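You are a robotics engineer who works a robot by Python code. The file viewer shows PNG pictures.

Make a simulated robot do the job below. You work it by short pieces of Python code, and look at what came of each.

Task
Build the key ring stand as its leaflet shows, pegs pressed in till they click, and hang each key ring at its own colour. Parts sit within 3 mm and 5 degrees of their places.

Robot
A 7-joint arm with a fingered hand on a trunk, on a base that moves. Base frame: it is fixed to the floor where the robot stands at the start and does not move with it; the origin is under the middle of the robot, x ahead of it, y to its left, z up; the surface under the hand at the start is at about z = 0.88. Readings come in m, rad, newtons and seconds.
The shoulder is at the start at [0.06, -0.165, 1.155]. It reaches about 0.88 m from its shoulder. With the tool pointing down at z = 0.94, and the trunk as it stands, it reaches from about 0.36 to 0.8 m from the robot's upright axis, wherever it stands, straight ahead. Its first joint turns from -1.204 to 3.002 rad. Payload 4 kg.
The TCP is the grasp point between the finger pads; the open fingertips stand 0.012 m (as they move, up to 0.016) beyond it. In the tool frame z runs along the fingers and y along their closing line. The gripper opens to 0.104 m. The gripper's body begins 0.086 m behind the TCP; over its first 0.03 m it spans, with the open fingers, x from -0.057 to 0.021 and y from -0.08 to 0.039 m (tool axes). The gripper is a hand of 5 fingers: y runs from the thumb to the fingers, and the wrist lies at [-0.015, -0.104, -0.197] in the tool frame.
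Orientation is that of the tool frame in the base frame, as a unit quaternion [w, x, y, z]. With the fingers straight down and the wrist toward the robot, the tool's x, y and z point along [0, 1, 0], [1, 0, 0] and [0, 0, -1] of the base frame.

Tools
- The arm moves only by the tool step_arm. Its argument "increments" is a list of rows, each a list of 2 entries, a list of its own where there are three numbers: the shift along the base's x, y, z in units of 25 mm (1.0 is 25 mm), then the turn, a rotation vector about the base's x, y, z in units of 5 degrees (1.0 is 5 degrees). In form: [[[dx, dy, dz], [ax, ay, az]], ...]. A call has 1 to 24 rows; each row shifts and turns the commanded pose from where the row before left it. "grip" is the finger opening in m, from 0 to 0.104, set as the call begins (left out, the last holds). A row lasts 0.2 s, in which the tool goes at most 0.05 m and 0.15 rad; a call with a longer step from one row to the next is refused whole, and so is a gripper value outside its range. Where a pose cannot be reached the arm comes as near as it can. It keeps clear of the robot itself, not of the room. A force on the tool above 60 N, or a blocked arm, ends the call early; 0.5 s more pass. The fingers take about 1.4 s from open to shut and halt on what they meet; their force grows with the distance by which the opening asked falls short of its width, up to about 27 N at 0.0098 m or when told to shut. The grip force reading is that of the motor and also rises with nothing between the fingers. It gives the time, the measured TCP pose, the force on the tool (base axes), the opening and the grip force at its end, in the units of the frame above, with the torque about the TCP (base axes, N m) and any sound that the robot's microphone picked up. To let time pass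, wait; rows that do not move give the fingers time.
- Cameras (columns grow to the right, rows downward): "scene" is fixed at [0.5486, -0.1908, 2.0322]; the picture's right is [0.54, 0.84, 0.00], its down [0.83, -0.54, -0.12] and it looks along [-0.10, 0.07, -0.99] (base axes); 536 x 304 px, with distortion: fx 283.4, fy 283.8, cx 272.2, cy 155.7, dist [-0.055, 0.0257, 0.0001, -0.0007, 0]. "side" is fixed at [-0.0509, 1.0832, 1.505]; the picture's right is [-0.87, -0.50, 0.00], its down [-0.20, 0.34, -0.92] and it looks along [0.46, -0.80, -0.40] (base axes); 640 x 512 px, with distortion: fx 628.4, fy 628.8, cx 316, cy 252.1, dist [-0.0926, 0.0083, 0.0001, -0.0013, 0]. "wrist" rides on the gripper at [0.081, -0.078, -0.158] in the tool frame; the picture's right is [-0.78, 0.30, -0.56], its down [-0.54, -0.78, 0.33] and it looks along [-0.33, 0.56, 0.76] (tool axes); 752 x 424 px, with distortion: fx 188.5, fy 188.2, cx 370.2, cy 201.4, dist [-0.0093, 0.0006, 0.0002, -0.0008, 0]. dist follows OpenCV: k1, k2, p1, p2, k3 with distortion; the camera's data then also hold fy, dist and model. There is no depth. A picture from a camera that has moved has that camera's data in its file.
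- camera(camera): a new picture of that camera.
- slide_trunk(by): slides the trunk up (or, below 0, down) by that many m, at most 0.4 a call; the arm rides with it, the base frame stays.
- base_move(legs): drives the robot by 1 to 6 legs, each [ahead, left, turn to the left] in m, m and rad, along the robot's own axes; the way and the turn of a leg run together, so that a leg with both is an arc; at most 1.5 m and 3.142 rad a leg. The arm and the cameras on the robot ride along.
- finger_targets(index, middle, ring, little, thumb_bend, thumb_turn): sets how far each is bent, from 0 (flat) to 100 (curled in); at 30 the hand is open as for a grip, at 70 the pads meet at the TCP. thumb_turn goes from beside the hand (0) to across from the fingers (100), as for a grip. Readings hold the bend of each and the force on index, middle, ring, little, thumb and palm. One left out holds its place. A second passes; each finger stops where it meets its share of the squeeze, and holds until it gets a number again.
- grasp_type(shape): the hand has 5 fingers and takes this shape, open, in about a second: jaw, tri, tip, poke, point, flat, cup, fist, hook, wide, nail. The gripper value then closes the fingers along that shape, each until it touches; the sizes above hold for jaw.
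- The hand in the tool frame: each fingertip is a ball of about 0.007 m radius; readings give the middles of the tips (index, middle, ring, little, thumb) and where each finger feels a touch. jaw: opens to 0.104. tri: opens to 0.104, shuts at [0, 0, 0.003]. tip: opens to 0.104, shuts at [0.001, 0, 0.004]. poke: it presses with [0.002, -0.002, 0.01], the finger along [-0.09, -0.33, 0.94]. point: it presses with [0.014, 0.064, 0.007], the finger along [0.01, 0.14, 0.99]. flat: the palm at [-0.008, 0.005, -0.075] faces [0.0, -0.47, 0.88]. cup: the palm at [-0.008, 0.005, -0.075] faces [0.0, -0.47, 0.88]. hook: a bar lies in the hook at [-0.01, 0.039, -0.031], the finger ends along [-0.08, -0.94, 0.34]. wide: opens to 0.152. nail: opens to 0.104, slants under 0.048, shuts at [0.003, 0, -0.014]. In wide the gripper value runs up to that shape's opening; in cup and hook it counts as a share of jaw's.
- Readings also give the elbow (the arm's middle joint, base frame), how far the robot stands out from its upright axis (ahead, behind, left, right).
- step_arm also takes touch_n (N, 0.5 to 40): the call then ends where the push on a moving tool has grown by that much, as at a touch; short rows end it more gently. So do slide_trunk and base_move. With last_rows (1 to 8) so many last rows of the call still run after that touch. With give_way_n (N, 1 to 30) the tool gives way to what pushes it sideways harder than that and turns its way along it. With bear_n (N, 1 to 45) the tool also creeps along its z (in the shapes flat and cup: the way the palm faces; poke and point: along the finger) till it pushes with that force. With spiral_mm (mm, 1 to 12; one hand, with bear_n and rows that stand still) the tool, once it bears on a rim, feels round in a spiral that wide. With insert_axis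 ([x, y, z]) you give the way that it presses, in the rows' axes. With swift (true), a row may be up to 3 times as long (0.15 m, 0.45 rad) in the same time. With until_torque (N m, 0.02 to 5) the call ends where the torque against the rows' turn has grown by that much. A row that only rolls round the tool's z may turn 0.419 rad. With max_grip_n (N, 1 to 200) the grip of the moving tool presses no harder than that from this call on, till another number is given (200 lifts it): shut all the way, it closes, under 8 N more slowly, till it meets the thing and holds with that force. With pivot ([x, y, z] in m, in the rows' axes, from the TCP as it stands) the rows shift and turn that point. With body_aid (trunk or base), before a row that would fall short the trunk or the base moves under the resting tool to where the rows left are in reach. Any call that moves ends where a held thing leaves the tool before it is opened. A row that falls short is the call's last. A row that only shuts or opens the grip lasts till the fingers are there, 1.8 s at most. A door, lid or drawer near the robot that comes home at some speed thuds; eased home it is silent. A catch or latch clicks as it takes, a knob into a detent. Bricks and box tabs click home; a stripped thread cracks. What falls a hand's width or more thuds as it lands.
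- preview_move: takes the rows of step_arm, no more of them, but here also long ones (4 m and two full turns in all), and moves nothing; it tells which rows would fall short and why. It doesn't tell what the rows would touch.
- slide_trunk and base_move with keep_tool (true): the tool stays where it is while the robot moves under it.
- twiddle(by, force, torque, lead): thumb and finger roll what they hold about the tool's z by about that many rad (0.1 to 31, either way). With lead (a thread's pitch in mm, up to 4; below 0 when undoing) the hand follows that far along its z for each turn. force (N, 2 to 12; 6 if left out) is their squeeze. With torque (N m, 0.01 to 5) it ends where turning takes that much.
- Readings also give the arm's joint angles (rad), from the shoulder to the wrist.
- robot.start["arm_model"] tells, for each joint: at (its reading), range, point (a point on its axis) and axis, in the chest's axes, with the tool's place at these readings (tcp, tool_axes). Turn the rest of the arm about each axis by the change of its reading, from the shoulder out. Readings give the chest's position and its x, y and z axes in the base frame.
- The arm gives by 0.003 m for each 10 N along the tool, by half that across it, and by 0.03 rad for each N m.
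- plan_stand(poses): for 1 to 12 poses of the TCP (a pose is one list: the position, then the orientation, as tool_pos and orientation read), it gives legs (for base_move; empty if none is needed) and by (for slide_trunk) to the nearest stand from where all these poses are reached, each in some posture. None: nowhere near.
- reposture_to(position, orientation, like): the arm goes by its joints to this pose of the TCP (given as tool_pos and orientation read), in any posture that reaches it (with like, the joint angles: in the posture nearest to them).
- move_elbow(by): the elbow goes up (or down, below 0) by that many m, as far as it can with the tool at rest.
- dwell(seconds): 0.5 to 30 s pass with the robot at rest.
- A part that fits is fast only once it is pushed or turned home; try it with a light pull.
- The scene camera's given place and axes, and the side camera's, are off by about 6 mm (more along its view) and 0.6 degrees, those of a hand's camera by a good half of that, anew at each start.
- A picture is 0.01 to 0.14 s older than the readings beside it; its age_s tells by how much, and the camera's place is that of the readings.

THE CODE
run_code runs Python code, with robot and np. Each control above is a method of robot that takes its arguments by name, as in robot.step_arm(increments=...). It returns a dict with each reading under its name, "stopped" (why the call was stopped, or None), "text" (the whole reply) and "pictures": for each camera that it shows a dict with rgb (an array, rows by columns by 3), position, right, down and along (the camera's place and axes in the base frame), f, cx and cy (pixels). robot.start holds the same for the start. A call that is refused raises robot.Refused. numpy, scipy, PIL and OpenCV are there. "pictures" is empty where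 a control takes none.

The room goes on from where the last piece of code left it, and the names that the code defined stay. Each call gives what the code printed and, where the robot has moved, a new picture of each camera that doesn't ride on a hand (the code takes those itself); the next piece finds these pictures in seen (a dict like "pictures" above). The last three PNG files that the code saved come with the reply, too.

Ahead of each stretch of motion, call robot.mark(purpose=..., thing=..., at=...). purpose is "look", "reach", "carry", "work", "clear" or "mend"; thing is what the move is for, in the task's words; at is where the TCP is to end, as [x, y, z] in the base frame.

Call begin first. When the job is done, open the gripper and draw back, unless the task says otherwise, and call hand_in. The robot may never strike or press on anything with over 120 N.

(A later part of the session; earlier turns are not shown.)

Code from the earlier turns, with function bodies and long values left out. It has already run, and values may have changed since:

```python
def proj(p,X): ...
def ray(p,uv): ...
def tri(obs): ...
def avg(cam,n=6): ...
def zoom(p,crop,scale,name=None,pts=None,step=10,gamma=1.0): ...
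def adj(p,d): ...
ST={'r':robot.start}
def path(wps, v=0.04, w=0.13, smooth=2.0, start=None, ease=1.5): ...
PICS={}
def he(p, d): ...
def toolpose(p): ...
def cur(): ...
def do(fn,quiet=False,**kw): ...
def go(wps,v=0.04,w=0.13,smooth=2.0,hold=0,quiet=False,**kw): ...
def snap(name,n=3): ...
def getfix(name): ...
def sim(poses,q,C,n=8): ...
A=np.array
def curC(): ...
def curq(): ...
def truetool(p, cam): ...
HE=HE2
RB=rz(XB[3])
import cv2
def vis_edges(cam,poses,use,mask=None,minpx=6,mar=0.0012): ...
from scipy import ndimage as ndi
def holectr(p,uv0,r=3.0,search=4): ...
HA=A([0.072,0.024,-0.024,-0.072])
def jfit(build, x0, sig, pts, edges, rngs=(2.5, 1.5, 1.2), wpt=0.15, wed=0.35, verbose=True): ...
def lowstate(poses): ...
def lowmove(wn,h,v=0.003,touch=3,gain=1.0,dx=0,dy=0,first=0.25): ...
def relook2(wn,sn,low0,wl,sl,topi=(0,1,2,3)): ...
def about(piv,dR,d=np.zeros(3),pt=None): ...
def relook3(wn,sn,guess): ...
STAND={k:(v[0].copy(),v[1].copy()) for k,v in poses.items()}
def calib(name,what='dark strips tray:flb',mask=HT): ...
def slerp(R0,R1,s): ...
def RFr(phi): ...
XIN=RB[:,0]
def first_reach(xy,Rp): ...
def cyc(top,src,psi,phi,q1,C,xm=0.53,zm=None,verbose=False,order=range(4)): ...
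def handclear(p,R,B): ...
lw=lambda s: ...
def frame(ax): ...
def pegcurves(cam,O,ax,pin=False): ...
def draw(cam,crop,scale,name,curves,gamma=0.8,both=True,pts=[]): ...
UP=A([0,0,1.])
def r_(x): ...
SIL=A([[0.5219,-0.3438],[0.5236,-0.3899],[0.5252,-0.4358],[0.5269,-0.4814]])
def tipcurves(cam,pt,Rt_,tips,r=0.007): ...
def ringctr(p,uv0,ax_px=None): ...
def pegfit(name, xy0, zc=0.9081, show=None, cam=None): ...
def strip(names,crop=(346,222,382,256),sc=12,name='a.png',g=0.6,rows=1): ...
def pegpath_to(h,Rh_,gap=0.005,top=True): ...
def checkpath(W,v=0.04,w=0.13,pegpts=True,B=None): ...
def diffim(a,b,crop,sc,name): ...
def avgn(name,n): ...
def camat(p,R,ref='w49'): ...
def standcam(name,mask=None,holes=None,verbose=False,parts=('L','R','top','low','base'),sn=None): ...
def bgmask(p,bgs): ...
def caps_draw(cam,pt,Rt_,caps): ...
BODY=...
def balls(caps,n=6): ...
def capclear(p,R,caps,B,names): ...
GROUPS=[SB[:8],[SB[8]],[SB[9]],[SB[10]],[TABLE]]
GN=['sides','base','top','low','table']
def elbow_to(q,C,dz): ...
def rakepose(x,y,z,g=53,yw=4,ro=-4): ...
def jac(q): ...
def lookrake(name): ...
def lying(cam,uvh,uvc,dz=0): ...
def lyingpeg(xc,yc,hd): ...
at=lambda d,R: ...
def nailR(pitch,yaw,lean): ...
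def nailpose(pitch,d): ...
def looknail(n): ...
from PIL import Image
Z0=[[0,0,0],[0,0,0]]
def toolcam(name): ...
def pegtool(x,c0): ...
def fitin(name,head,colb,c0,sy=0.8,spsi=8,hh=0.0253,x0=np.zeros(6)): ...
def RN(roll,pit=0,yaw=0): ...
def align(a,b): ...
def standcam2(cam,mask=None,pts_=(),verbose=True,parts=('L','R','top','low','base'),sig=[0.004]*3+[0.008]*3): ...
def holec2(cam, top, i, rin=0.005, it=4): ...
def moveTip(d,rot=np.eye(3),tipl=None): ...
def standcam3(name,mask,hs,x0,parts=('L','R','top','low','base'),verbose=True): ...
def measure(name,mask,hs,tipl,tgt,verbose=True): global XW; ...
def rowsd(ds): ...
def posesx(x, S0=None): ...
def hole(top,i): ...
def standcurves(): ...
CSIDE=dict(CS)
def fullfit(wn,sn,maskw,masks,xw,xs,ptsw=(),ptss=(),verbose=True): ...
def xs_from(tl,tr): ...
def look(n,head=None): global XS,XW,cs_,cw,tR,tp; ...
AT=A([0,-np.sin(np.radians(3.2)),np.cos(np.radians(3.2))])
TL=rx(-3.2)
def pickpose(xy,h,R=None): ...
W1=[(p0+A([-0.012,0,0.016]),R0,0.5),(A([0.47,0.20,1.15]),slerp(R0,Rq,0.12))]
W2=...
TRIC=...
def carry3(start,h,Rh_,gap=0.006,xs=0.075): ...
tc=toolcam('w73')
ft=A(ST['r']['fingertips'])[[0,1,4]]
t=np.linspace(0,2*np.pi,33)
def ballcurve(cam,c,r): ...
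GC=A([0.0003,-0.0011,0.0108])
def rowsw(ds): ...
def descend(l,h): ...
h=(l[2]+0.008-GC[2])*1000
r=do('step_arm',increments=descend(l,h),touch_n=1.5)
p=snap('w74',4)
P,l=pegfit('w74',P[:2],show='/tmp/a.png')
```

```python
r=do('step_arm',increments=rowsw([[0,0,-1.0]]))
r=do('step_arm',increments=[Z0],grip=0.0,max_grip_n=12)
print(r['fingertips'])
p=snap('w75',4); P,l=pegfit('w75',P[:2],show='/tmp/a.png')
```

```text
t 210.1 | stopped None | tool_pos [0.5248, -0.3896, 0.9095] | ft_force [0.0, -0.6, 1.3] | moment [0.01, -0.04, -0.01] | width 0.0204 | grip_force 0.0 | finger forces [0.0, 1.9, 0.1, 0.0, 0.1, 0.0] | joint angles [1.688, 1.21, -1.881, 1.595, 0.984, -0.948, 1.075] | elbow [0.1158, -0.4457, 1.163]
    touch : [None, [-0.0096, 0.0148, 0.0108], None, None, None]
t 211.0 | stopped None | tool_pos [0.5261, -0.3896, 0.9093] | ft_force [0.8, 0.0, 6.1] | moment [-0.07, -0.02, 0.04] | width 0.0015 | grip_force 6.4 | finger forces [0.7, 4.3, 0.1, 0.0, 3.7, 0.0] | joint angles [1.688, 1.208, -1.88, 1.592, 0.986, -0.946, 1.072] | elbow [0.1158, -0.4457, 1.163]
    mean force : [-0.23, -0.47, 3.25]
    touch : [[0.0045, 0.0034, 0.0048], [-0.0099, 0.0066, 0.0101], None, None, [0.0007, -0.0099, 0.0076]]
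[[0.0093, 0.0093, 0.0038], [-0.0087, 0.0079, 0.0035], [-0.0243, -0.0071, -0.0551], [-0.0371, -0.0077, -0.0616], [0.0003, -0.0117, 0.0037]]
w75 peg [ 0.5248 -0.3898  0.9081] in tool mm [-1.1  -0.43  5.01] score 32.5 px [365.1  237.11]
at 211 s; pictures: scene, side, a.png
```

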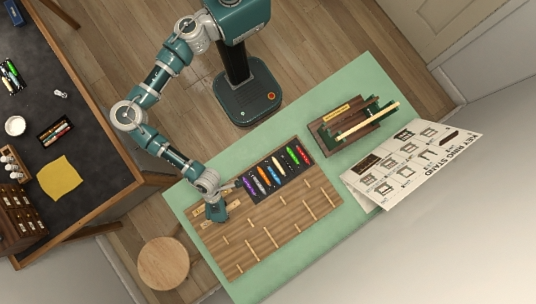

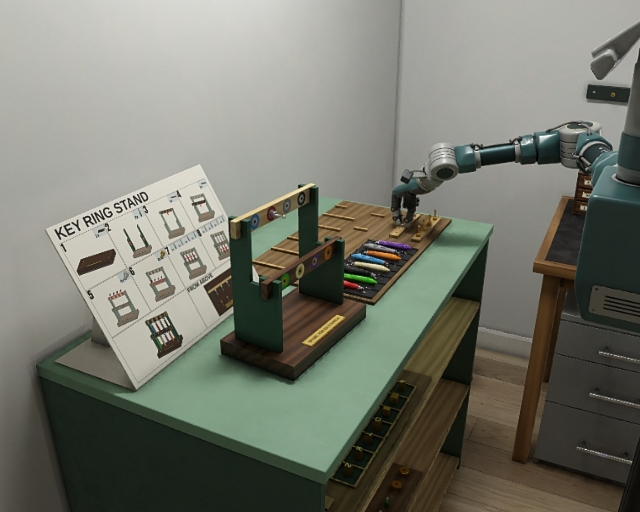

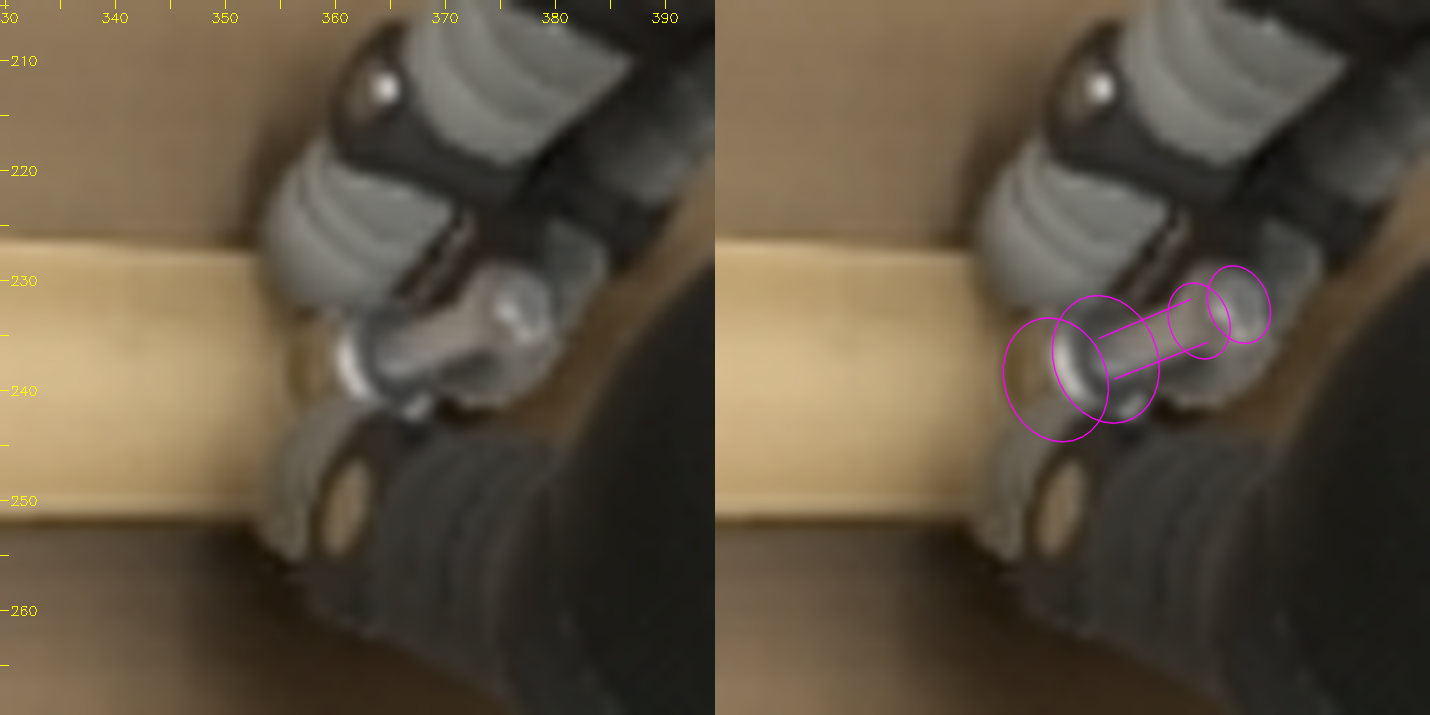

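```python
robot.mark(purpose='carry',thing='silver peg',at=[float(x) for x in np.round(cur()[0]+UP*0.014,4)])
r=do('step_arm',increments=rowsw([[0,0,0],[0,0,1.5],[0,0,3],[0,0,4.5],[0,0,5]]))
print(r['fingertips'])
p=snap('w76',6)
a=zoom(PICS['w75'],(345,215,395,260),16,gamma=0.8,step=5); b=zoom(PICS['w76'],(345,215,395,260),16,gamma=0.8,step=5); Image.fromarray(np.hstack([a,b])).save('/tmp/a.png')
```

```text
t 212.6 | stopped None | tool_pos [0.5268, -0.3904, 0.9223] | ft_force [0.6, 0.4, -0.5] | moment [0.02, 0.01, -0.01] | width 0.0028 | grip_force 10.7 | finger forces [5.3, 4.7, 0.0, 0.1, 8.7, 0.0] | joint angles [1.705, 1.218, -1.864, 1.599, 1.005, -0.967, 1.049] | elbow [0.1133, -0.4475, 1.168]
    touch : [[0.0046, 0.0066, 0.004], [-0.0047, 0.0043, 0.0031], None, None, [0.0007, -0.0027, 0.0026]]
[[0.0093, 0.0093, 0.0038], [-0.0105, 0.0071, 0.0028], [-0.025, -0.0054, -0.0645], [-0.0363, -0.0062, -0.0696], [0.0, -0.0078, 0.0033]]
at 213 s; pictures: scene, side, a.png
```

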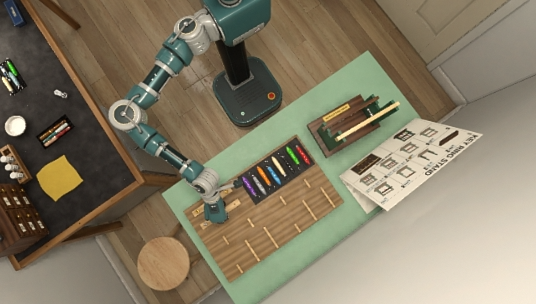

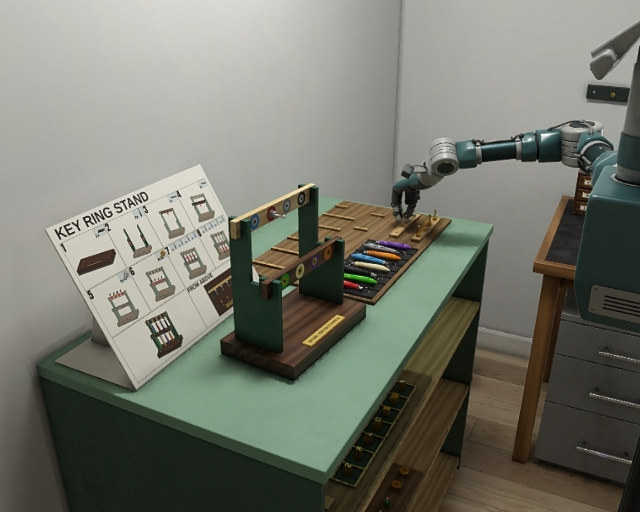

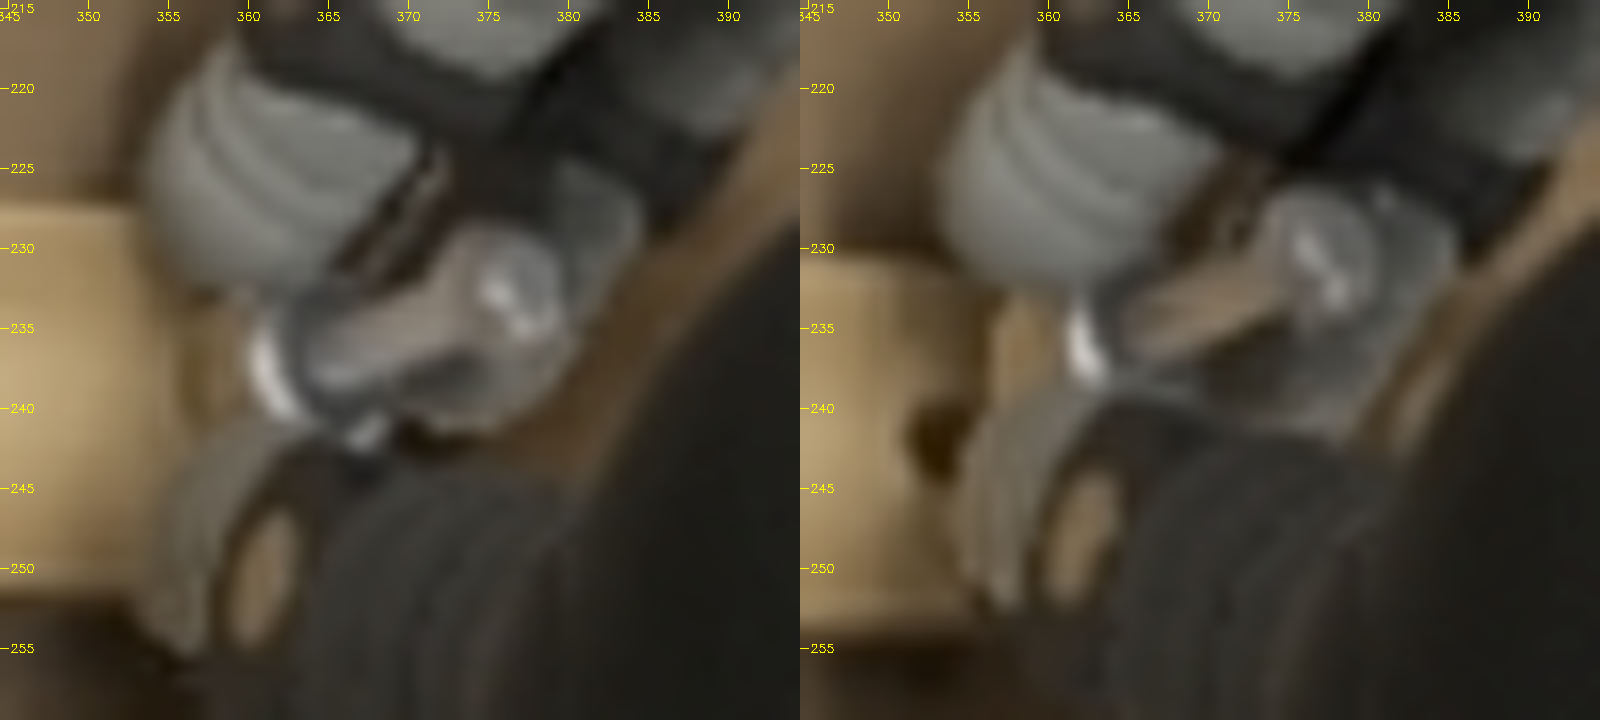

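```python
rr=robot.camera(camera='wrist'); print(rr['text'][:200])
p=snap('w77',6)
b=zoom(PICS['w77'],(345,215,395,260),16,'/tmp/a.png',gamma=0.8,step=5)
tc=toolcam('w77')
def onplane(cam,uv,z): 
    d=ray(cam,A(uv,float)); return cam['position']+d*(z-cam['position'][2])/d[2]
for nm,ct,hd_ in (('w74',(364.44,236.67),(375,232.3)),('w77',(365.9,235.0),(377,230.3))):
    c=onplane(tc,ct,0.003); h_=onplane(tc,hd_,0.003-0.0185); ax=(c-h_)/np.linalg.norm(c-h_)
    print(nm,np.round(c*1000,2),np.round(h_*1000,2),np.round(ax,3))
TT=c+AT*0.0155; print(TT)
TIP3=TT.copy()
def carry3(start,h,Rh_,gap=0.006,xs=0.075):
    p0,R0=start; e=h-Rh_@TIP3-XIN*gap
    return [(p0+A([0,0.008,0.04]),slerp(R0,Rh_,0.03),0.6),(A([0.50,-0.2,h[2]-0.05]),slerp(R0,Rh_,0.42)),(A([h[0]-xs-0.012,0.04,h[2]]),slerp(R0,Rh_,0.88)),(e-XIN*0.04-A([0,0.015,0]),Rh_),(e,Rh_,0.4)]
def pegboxes():
    out=[]
    for tpp,i in DONE:
        h=hole(tpp,i); out.append((h,RB,A([-0.009,-0.006,-0.006]),A([0,0.006,0.006]))); out.append((h,RB,A([-0.031,-0.004,-0.004]),A([0,0.004,0.004])))
    return out
print(GROUPS[0][0])
```

```text
taken
w74 [ 0.77 -1.36  3.  ] [  1.06  -0.76 -15.5 ] [-0.015 -0.032  0.999]
w77 [-0.14  1.07  3.  ] [ -0.32   2.2  -15.5 ] [ 0.009 -0.061  0.998]
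[-0.0001  0.0002  0.0185]
(array([0.5074, 0.3079, 0.9617]), array([[ 0.9992,  0.0398,  0.    ],
       [-0.0398,  0.9992,  0.    ],
       [ 0.    ,  0.    ,  1.    ]]), array([0.05  , 0.005 , 0.0729]))
at 213 s; pictures: a.png
```

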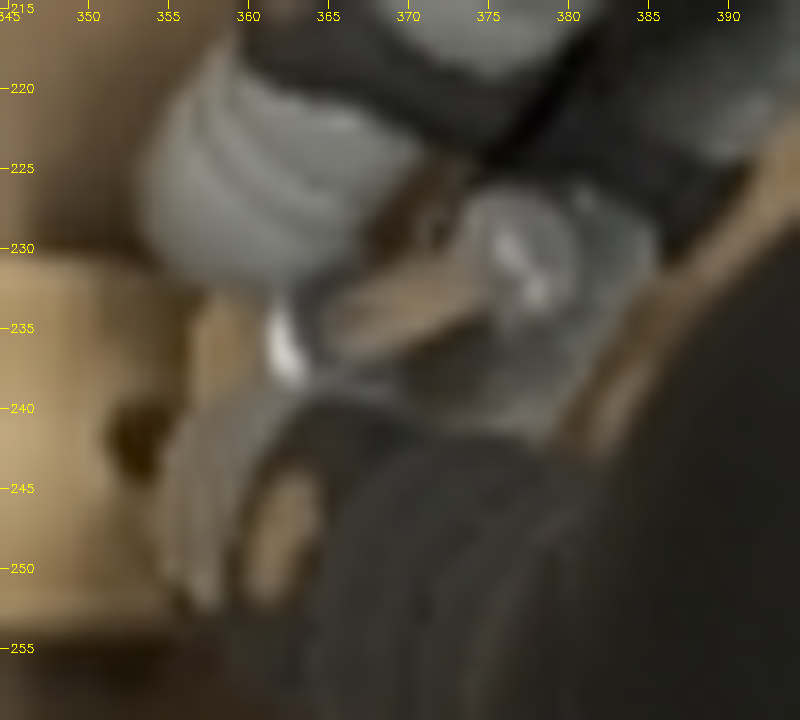

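```python
DONE=[(True,1)]
def pegboxes():
    out=[]
    for tpp,i in DONE:
        h=hole(tpp,i); out.append((h-XIN*0.0045,RB,A([0.0045,0.006,0.006]))); out.append((h-XIN*0.0155,RB,A([0.0155,0.004,0.004])))
    return out
def cc(p,R,caps): return capclear(p,R,caps,list(GROUPS)+[pegboxes()],list(GN)+['pegs'])
def tric(a): # fingers a m from the middle
    f=lambda s,k:tuple(A(s)+A([0,k*(a-0.018),0]))
    out=[]
    for x in (0.009,-0.0095):
        out+=[(f((x,0.018,0.004),1),f((x,0.026,-0.018),0.85),0.0075),(f((x,0.026,-0.018),0.85),f((x,0.036,-0.04),0.55),0.009),(f((x,0.036,-0.04),0.55),(x,0.026,-0.086),0.010)]
    out+=[(f((0,-0.018,0.003),-1),f((0,-0.026,-0.02),-0.8),0.008),(f((0,-0.026,-0.02),-0.8),f((0,-0.042,-0.06),-0.4),0.012),(f((0,-0.042,-0.06),-0.4),(0,-0.04,-0.11),0.022)]
    return out+TRIC[-4:]
PEGC=[((0,0,0.0165),(0,0,0.005),0.003)]
TT=A([0.0,0.0,0.0185]); TIP3=TT.copy()
for phi in (-20,-30,-40):
    R1=RFr(phi)@TL; print(phi,cc(hole(True,0)-R1@TT+XIN*0.0072,R1,BODY+tric(0.011)),cc(hole(True,0)-R1@TT+XIN*0.004,R1,BODY+tric(0.016)))
R1=RFr(-30)@TL; Wc=carry3(cur(),hole(True,0),R1,gap=0.005)
P=path(Wc,v=0.045,w=0.14); oo=sim([cur()]+P,curq(),curC(),n=2); print(len(P),'err %.4f margin %.2f'%(oo[1],oo[2]),np.round(oo[4],3),np.round(oo[0][-1],2))
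print([min(cc(pp,RR,BODY+tric(0.011)+PEGC).values()) for pp,RR in P])
```

```text
-20 {'sides': 7.7, 'base': 89.1, 'top': -0.3, 'low': 19.0, 'table': 90.7, 'pegs': 19.2} {'sides': 6.4, 'base': 91.1, 'top': 2.6, 'low': 18.0, 'table': 90.7, 'pegs': 21.6}
-30 {'sides': 6.3, 'base': 86.5, 'top': -0.3, 'low': 22.1, 'table': 100.1, 'pegs': 19.9} {'sides': 4.5, 'base': 88.3, 'top': 2.6, 'low': 21.2, 'table': 100.1, 'pegs': 22.3}
-40 {'sides': 5.3, 'base': 84.3, 'top': -0.3, 'low': 26.4, 'table': 97.4, 'pegs': 20.2} {'sides': 3.1, 'base': 86.1, 'top': 2.6, 'low': 25.6, 'table': 97.4, 'pegs': 19.6}
22 err 0.0001 margin 0.13 [0.088 0.049 0.131] [ 1.58 -0.09 -1.94  1.55 -0.64 -1.55  1.39]
[28.5, 47.1, 71.8, 95.6, 119.3, 143.3, 165.9, 181.6, 173.4, 162.6, 131.8, 100.5, 74.7, 52.5, 39.7, 51.0, 30.7, 13.4, 22.4, 20.2, 8.3, 4.0]
at 213 s; pictures: none, as the robot has not moved
```

```python
R1=RFr(-25)@TL; Wc=carry3(cur(),hole(True,0),R1,gap=0.006)
robot.mark(purpose='carry',thing='silver peg',at=[float(x) for x in np.round(Wc[-1][0],4)])
r=go(Wc,v=0.045,w=0.14)
p=snap('w78',6); PICS['s78']=getfix('s')
Image.fromarray(p['rgb'].astype(np.uint8)).resize((1504,848),Image.LANCZOS).save('/tmp/b.png')
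zoom(p,(335,210,395,265),14,'/tmp/a.png',gamma=0.7,step=5); zoom(PICS['s78'],(235,190,305,250),14,'/tmp/c.png',gamma=0.7,step=5);
```

```text
t 218.2 | stopped None | tool_pos [0.5066, 0.2754, 1.1256] | ft_force [0.1, -0.1, -0.4] | moment [0.0, -0.01, 0.01] | width 0.0036 | grip_force 11.7 | finger forces [8.8, 7.6, 0.1, 0.1, 9.8, 0.0] | joint angles [1.286, -0.047, -1.655, 1.534, -0.937, -1.396, 1.248] | elbow [0.3019, -0.0984, 1.0586]
    touch : [[0.0059, 0.0053, 0.004], [-0.0053, 0.0043, 0.0041], None, None, [0.0009, -0.0037, 0.0037]]
   err mm [-1.3  1.2 -2.4] deg [0.05 0.09 0.29]
at 218 s; pictures: scene, side, b.png, a.png, c.png
```

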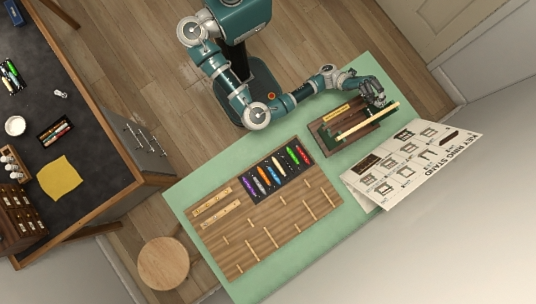

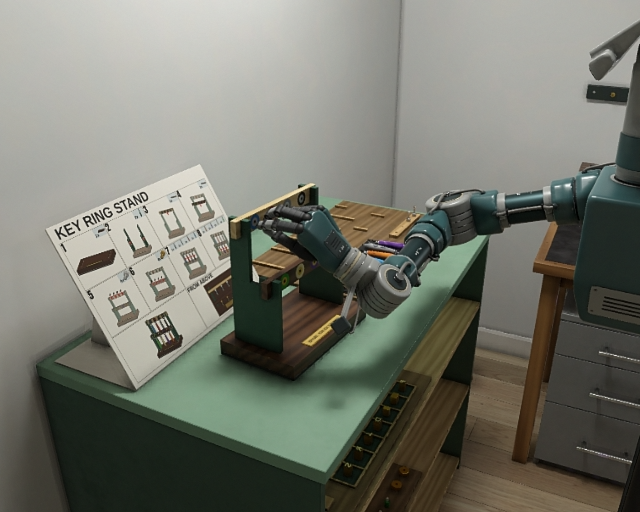

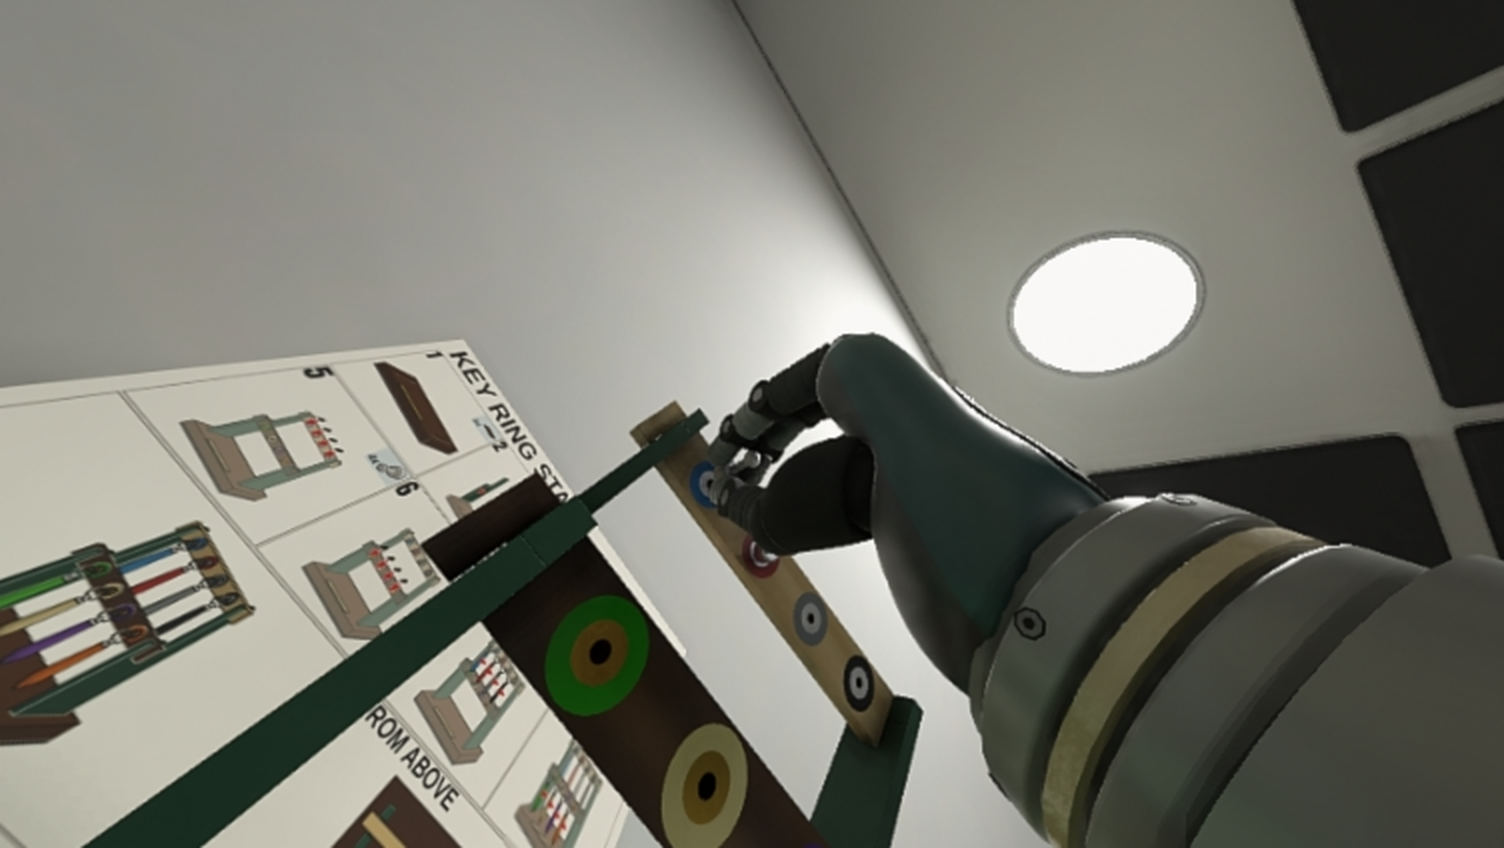

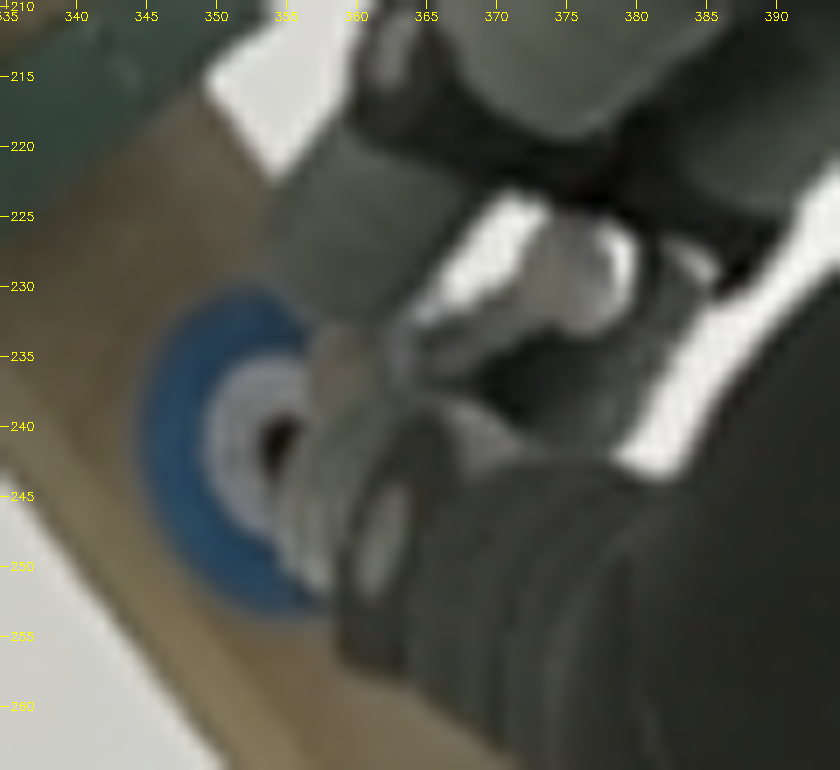

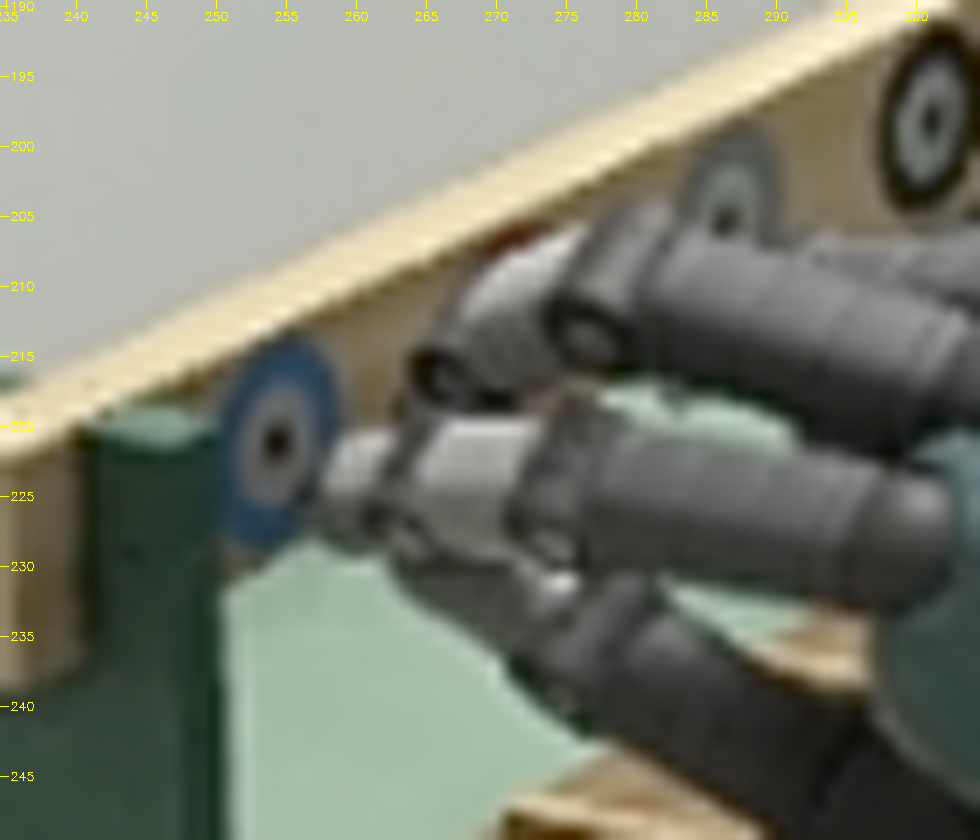

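```python
HT3=np.zeros((424,752),np.uint8)
cv2.fillPoly(HT3,[np.array([(352,228),(358,212),(375,192),(392,180),(410,166),(430,163),(470,185),(520,220),(560,244),(600,243),(752,275),(752,424),(520,424),(490,380),(485,345),(445,305),(434,272),(410,277),(390,281),(378,272),(357,257),(352,246)],np.int32)],1)
HT3=cv2.dilate(HT3,np.ones((7,7),np.uint8))
def sidefit(sn,mask=None,x0=None,hs=((True,0),(True,3)),verbose=True):
    s_=dict(CSIDE); s_['rgb']=PICS[sn]['rgb']; sig=[0.01,0.01,0.005,0.005]+([0.002,0.001,0.0005,0.003,0.01,0.01])*2
    x=np.zeros(16) if x0 is None else x0; build=lambda x:({'s':s_},posesx(x)); STAND.update(posesx(x))
    pl=[('s','top' if t else 'low',A([HA[i],0,0]),holectr(s_,proj(s_,hole(t,i)),2.2,1)) for t,i in hs]
    E={'s':vis_edges(s_,posesx(x),('L','R','top','low'),mask)}; x=jfit(build,x,sig,pl,E,verbose=verbose)
    print('tilts',np.round(x[:4]*1000,1),'top',np.round(x[4:10]*1000,1),'low',np.round(x[10:]*1000,1)); STAND.update(posesx(x)); return x
XS=sidefit('s73',hs=[(True,0),(True,2),(True,3),(False,0),(False,1),(False,2),(False,3)])
def wcam(name,mask,hs,x0=None,parts=('L','R','top','low'),verbose=True):
    w0=he(PICS[name],HE); x=np.zeros(6) if x0 is None else x0.copy(); build=lambda x:({'w':adj(w0,x)},STAND); sig=[0.004]*3+[0.008]*3
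    for it in range(2):
        c=adj(w0,x); pl=[]
        for t,i in hs:
            uv=proj(c,hole(t,i)); rp=np.linalg.norm(proj(c,hole(t,i)+UP*0.0026)-uv); rp=max(rp,np.linalg.norm(proj(c,hole(t,i)+RB[:,1]*0.0026)-uv))
            uv=holectr(c,uv,rp*1.9,5) if it==0 else holec2(c,t,i)
            pl.append(('w','top' if t else 'low',A([HA[i],0,0]),uv))
        x=jfit(build,x,sig,pl,{},rngs=(),verbose=False)
    x=jfit(build,x,sig,pl,{'w':vis_edges(adj(w0,x),STAND,parts,mask)},verbose=verbose)
    if verbose: print('XW',np.round(x*1000,1),np.round(jfit.sd*1000,1))
    return adj(w0,x),x
cw,XW=wcam('w78',HT3,[(True,2),(True,3),(False,0),(False,1)])
tp,tR=truetool(PICS['w78'],cw); print('true-cmd',np.round((tp-cur()[0])*1000,1),'tip rel',np.round(RB.T@(tp+tR@TT-hole(True,0))*1000,1))
tc=toolcam('w78'); c=onplane(tc,(366,235),0.003); h_=onplane(tc,(376,229.2),-0.0155); ax=(c-h_)/np.linalg.norm(c-h_)+A([0.015,-0.024,0]); print(np.round(ax,3))
T2=c+ax*0.0155; print(T2,'tip rel',np.round(RB.T@(tp+tR@T2-hole(True,0))*1000,1),'axis',np.round(RB.T@tR@ax,3))
O_=tp+tR@(c+ax*0.0083); pc=pegcurves(cw,O_,-tR@ax,True)
draw(cw,(335,210,395,265),13,'/tmp/a.png',standcurves()+pc,gamma=0.7)
s_=dict(CSIDE); s_['rgb']=PICS['s78']['rgb']; draw(s_,(242,208,282,242),20,'/tmp/c.png',pegcurves(s_,O_,-tR@ax,True)+[ballcurve(s_,tp+tR@(A(f)+A([0,-0.002,0.0005])),0.0073) for f in A(ST['r']['fingertips'])[[0,1,4]]],gamma=0.6)
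```

```text
pt res [[-0.26, 0.09], [-0.15, 0.03], [2.15, 2.02], [-0.15, 0.07], [-0.02, 0.02], [-0.04, -0.02], [-0.06, -0.03]]
{('s', 'L'): (134, 0.18), ('s', 'R'): (104, 0.21), ('s', 'top'): (91, 0.15), ('s', 'low'): (87, 0.15)}
tilts [ 0.8 -5.2  4.  -1.1] top [-0.7 -0.2 -0.1 -0.3 -6.3  3. ] low [-0.8 -0.2 -0.  -0.7 -9.6 -0.1]
pt res [[0.2, 0.26], [-0.4, 0.96], [-0.4, -0.57], [-0.66, -0.47]]
{('w', 'L'): (116, 0.43), ('w', 'R'): (18, 0.55), ('w', 'top'): (31, 0.53), ('w', 'low'): (93, 0.54)}
XW [  2.5   5.   13.3   3.8  90.8 -45.3] [0.2 0.1 0.2 0.6 1.6 0.9]
true-cmd [ 8.7 -1.2 -3.3] tip rel [ 3.6 -1.5 -5. ]
[-0.057 -0.104  0.994]
[-0.0011 -0.0005  0.0184] tip rel [ 3.5 -2.7 -4.9] axis [ 0.989 -0.112 -0.112]
code95:16: RuntimeWarning: invalid value encountered in cast
  cv2.polylines(im,[np.round(uv*8).astype(np.int32)],False,(255,0,255),1,cv2.LINE_AA,3)
at 218 s; pictures: a.png, c.png
```

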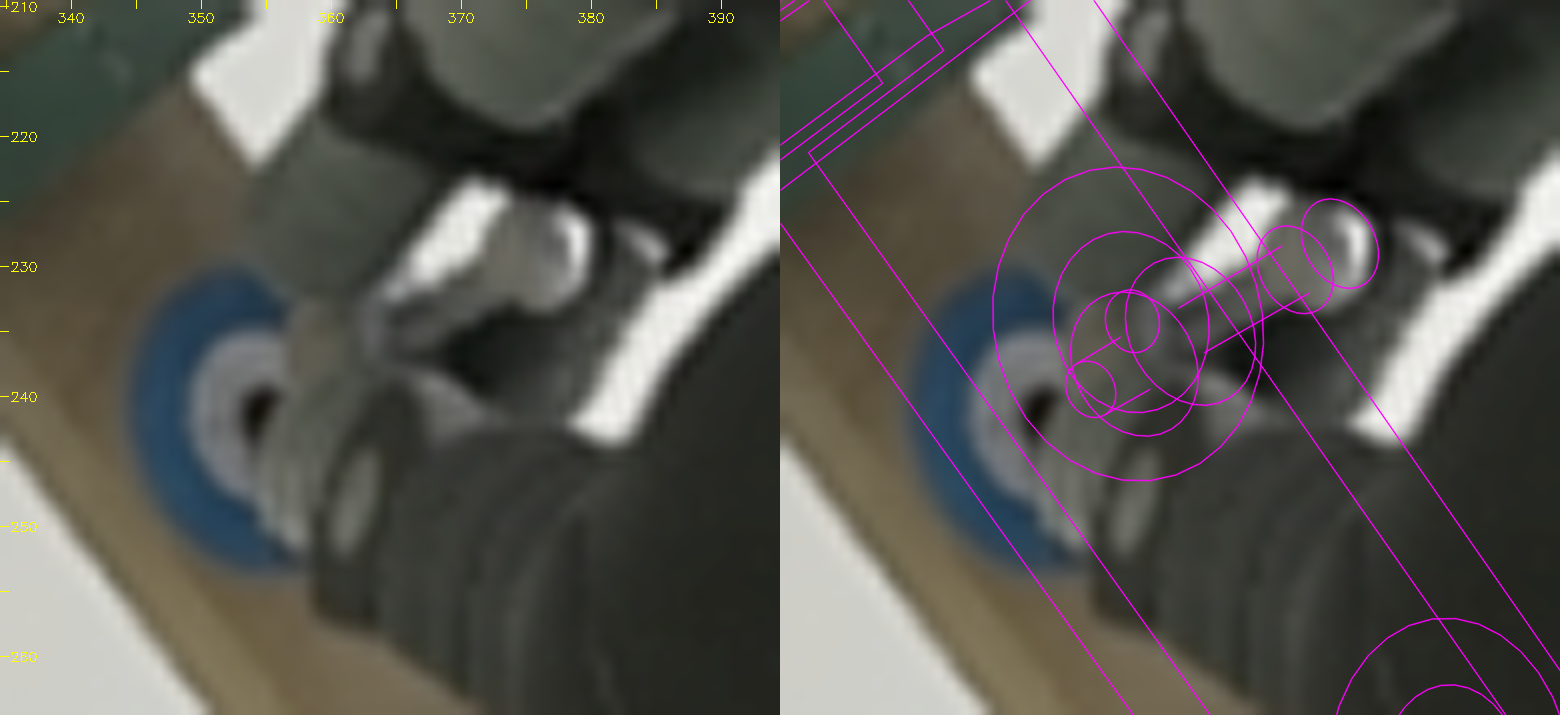

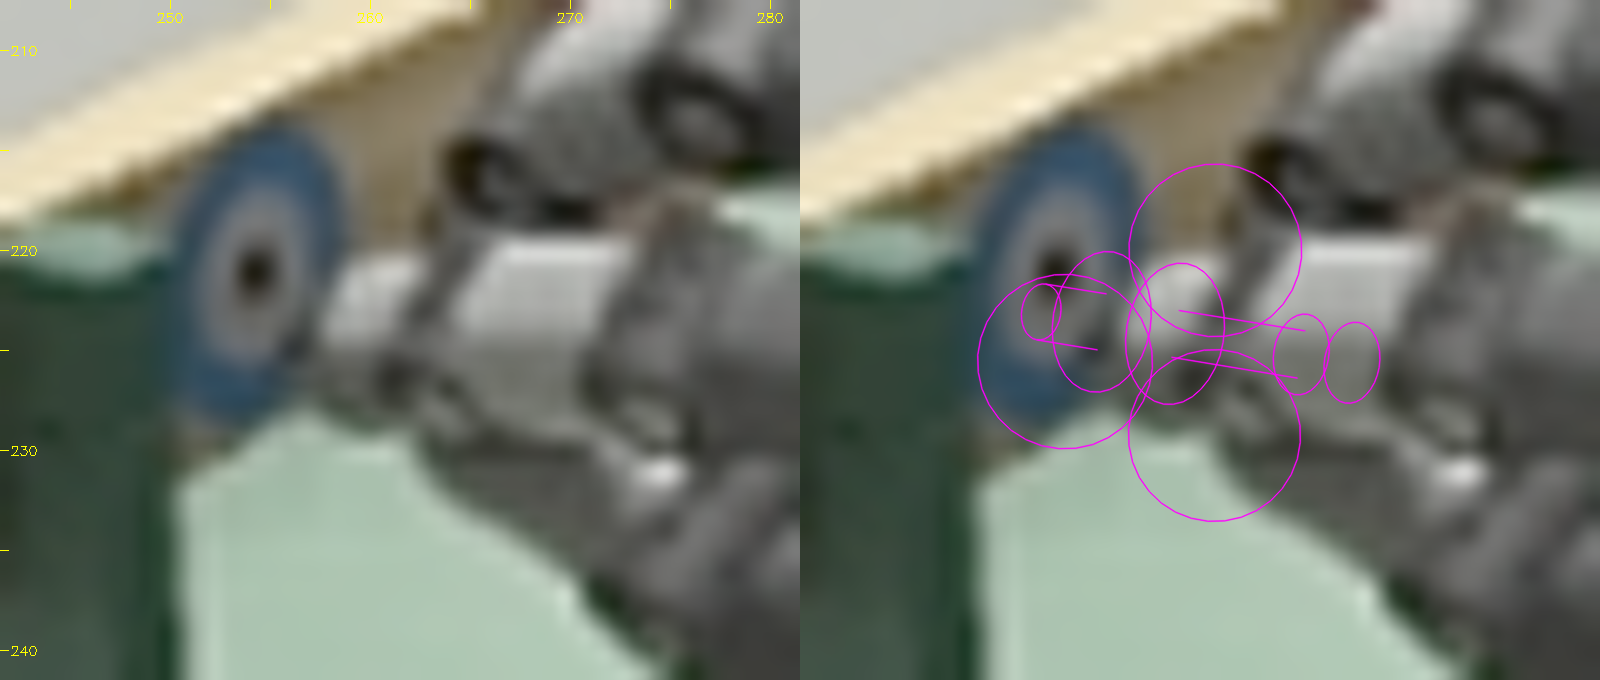

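```python
def findhole(cam,top,i,rng=0.008):
    g=(cam['rgb'].astype(float)/255).max(2); R=STAND['top' if top else 'low'][1]; h=hole(top,i); res=0.0004
    n=int((rng+0.008)/res); xs=np.arange(-n,n+1)*res; X,Y=np.meshgrid(xs,xs)
    uv=proj(cam,h+X[...,None]*R[:,0]+Y[...,None]*R[:,1]); I=ndi.map_coordinates(g,[uv[...,1],uv[...,0]],order=1,mode='nearest').astype(np.float32)
    k=np.arange(-17,18)*res; kx,ky=np.meshgrid(k,k); rr=np.hypot(kx,ky); an=np.arctan2(ky,kx)
    f=lambda m:cv2.filter2D(I,-1,(m/m.sum()).astype(np.float32))
    c=f(rr<0.0018); sec=np.min([f((rr>0.004)&(rr<0.0062)&(np.cos(an-a)>0.8)) for a in np.arange(6)*np.pi/3],0)
    S=(sec-c)/(sec+0.05); S[np.hypot(X,Y)>rng]=-9; j,i2=np.unravel_index(S.argmax(),S.shape); cx,cy=xs[i2],xs[j]
    L=I**2.2
    for _ in range(4):
        r_=np.hypot(X-cx,Y-cy); bg=np.median(L[(r_>0.0042)&(r_<0.0058)]); w=np.clip(1-L/bg-0.25,0,None)*(r_<0.0045); cx,cy=(X*w).sum()/w.sum(),(Y*w).sum()/w.sum()
    return proj(cam,h+cx*R[:,0]+cy*R[:,1]),float(S.max())
def hpts(ck,cam,hs,rng):
    out=[]
    for t,i in hs:
        uv,s=findhole(cam,t,i,rng)
        if s>0.22: out.append((ck,'top' if t else 'low',A([HA[i],0,0]),uv))
        else: print('no hole',ck,t,i,round(s,2))
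    return out
def sidefit(sn,mask=None,x0=None,hs=((True,0),(True,3)),verbose=True):
    s_=dict(CSIDE); s_['rgb']=PICS[sn]['rgb']; sig=[0.01,0.01,0.005,0.005]+([0.002,0.001,0.0005,0.003,0.01,0.01])*2
    x=np.zeros(16) if x0 is None else x0; build=lambda x:({'s':s_},posesx(x)); STAND.update(posesx(x))
    pl=hpts('s',s_,hs,0.004)
    E={'s':vis_edges(s_,posesx(x),('L','R','top','low'),mask)}; x=jfit(build,x,sig,pl,E,verbose=verbose)
    print('tilts',np.round(x[:4]*1000,1),'top',np.round(x[4:10]*1000,1),'low',np.round(x[10:]*1000,1)); STAND.update(posesx(x)); return x
def wcam(name,mask,hs,x0=None,parts=('L','R','top','low'),verbose=True):
    w0=he(PICS[name],HE); x=np.zeros(6) if x0 is None else x0.copy(); build=lambda x:({'w':adj(w0,x)},STAND); sig=[0.004]*3+[0.008]*3
    pl=hpts('w',adj(w0,x),hs,0.009)
    x=jfit(build,x,sig,pl,{},rngs=(),verbose=False)
    x=jfit(build,x,sig,pl,{'w':vis_edges(adj(w0,x),STAND,parts,mask)},rngs=(1.8,1.2),verbose=verbose)
    if verbose: print('XW',np.round(x*1000,1),np.round(jfit.sd*1000,1))
    return adj(w0,x),x
XS=sidefit('s73',hs=[(True,0),(True,2),(True,3),(False,0),(False,1),(False,2),(False,3)])
cw,XW=wcam('w78',HT3,[(True,2),(True,3),(False,0),(False,1)])
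tp,tR=truetool(PICS['w78'],cw); print('true-cmd',np.round((tp-cur()[0])*1000,1),'tip rel',np.round(RB.T@(tp+tR@TT-hole(True,0))*1000,1))
print(T2,'tip rel',np.round(RB.T@(tp+tR@T2-hole(True,0))*1000,1),'axis',np.round(RB.T@tR@ax,3))
O_=tp+tR@(c+ax*0.0083); pc=pegcurves(cw,O_,-tR@ax,True)
def ringcurves(top,i):
    R=STAND['top' if top else 'low'][1]; return [hole(top,i)+rr*(np.cos(t)[:,None]*R[:,0]+np.sin(t)[:,None]*R[:,1]) for rr in (0.0026,0.0075,0.013)]
draw(cw,(335,210,395,265),13,'/tmp/a.png',ringcurves(True,0)+pc,gamma=0.7)
draw(s_,(242,208,282,242),20,'/tmp/c.png',pegcurves(s_,O_,-tR@ax,True)+[ballcurve(s_,tp+tR@(A(f)+A([0,-0.002,0.0005])),0.0073) for f in A(ST['r']['fingertips'])[[0,1,4]]],gamma=0.6)
```

```text
pt res [[-0.19, -0.02], [0.11, 0.09], [-0.24, 0.03], [-0.13, 0.08], [-0.01, -0.0], [0.07, -0.07], [-0.19, 0.02]]
{('s', 'L'): (134, 0.18), ('s', 'R'): (104, 0.21), ('s', 'top'): (92, 0.07), ('s', 'low'): (87, 0.15)}
tilts [ 0.8 -5.2  4.  -1.1] top [-1.1 -0.1 -0.1 -0.6 -6.8 -1.5] low [-0.7 -0.2 -0.  -0.8 -9.6 -0.2]
pt res [[0.1, 0.02], [-0.04, 0.09], [-0.68, -0.78], [-0.43, -0.3]]
{('w', 'L'): (138, 0.44), ('w', 'R'): (52, 0.15), ('w', 'top'): (106, 0.05), ('w', 'low'): (172, 0.18)}
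XW [-1.   0.8  2.2 -2.2 -1.2 -2.7] [0.2 0.1 0.1 0.4 1.1 0.7]
true-cmd [-2.6  1.9  0. ] tip rel [-7.7  1.9  0.1]
[-0.0011 -0.0005  0.0184] tip rel [-7.7  0.7  0.2] axis [ 0.999 -0.069 -0.02 ]
at 218 s; pictures: a.png, c.png
```

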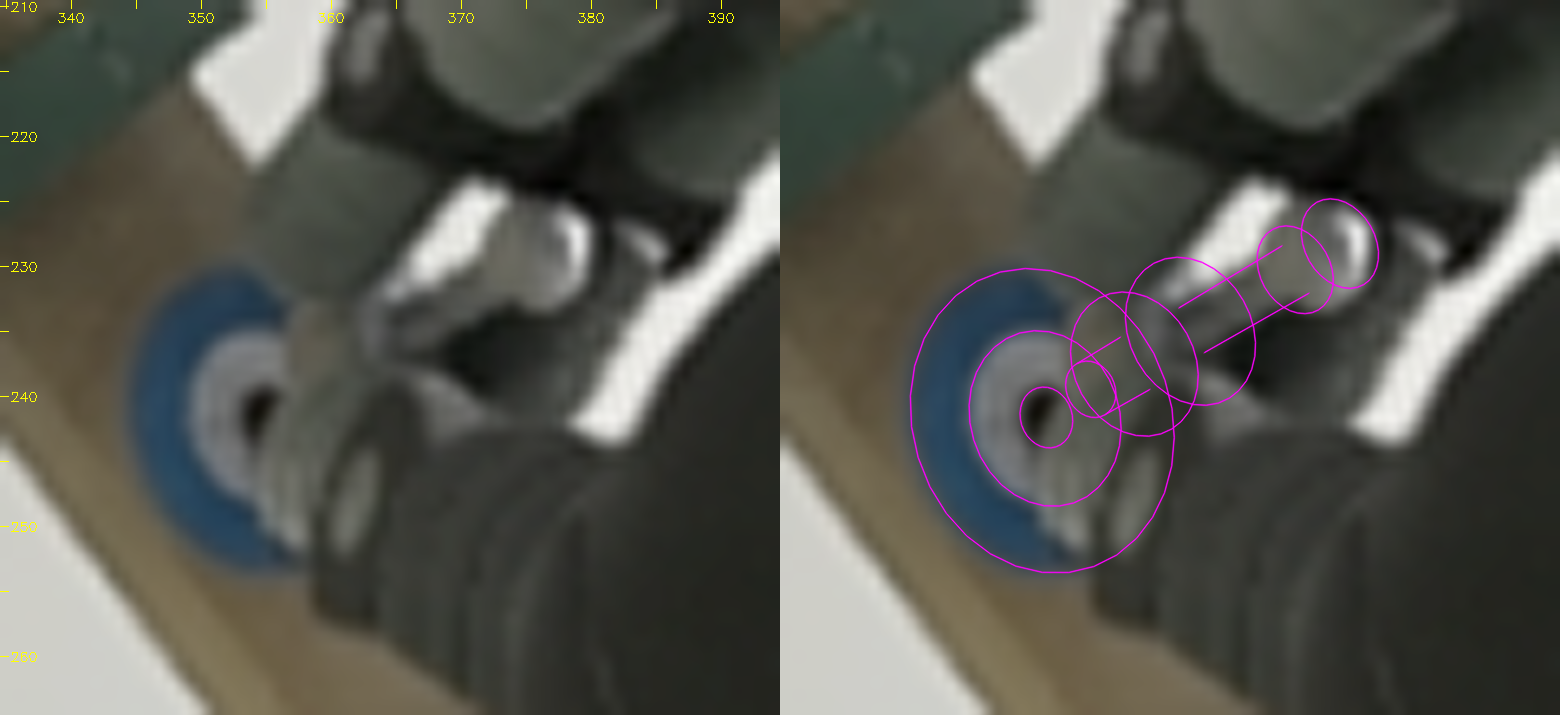

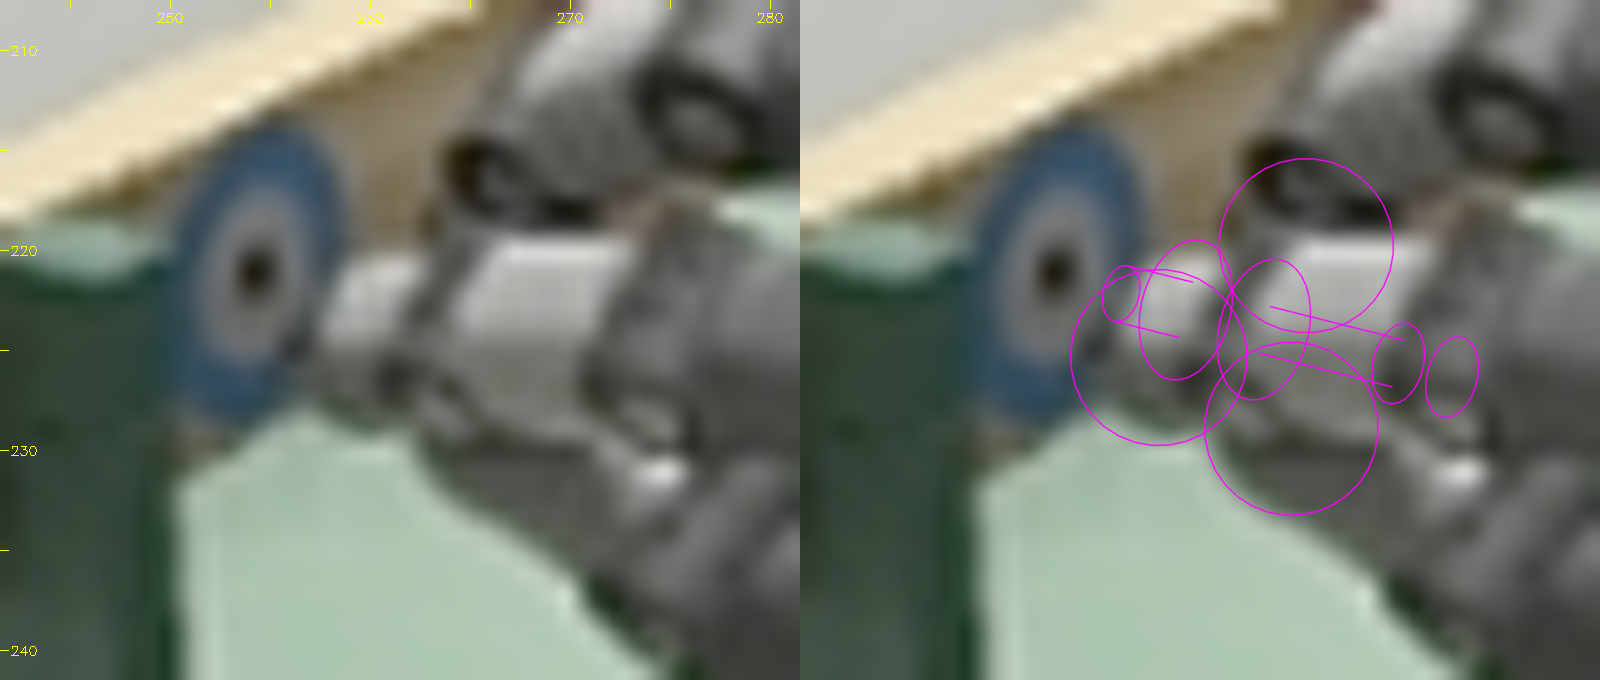

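```python
for uv in ((274.5,231),(273,226.3)):
    P,e_=tri([(cw,A([376,229.2])),(s_,A(uv))]); print(np.round(tR.T@(P-tp)*1000,1),e_)
print(proj(s_,tp+tR@A([0.0,-0.02,-0.018])), proj(s_,tp+tR@A([0.008,-0.02,-0.02])), proj(s_,tp+tR@A([0.0,-0.012,-0.016])))
PICS['s78b']=dict(CSIDE); PICS['s78b']['rgb']=avg('side',16)['rgb']
zoom(PICS['s78b'],(248,210,288,245),28,'/tmp/c.png',gamma=0.6,step=5);
```

```text
[  5.5  -1.2 -21.1] [array([-1.3, -0.1]), array([ 0.6, -0.4])]
[  1.    2.7 -15.3] [array([-0., -0.]), array([ 0., -0.])]
[277.7129 235.7937] [276.2576 239.3387] [275.6685 232.1974]
at 218 s; pictures: c.png
```

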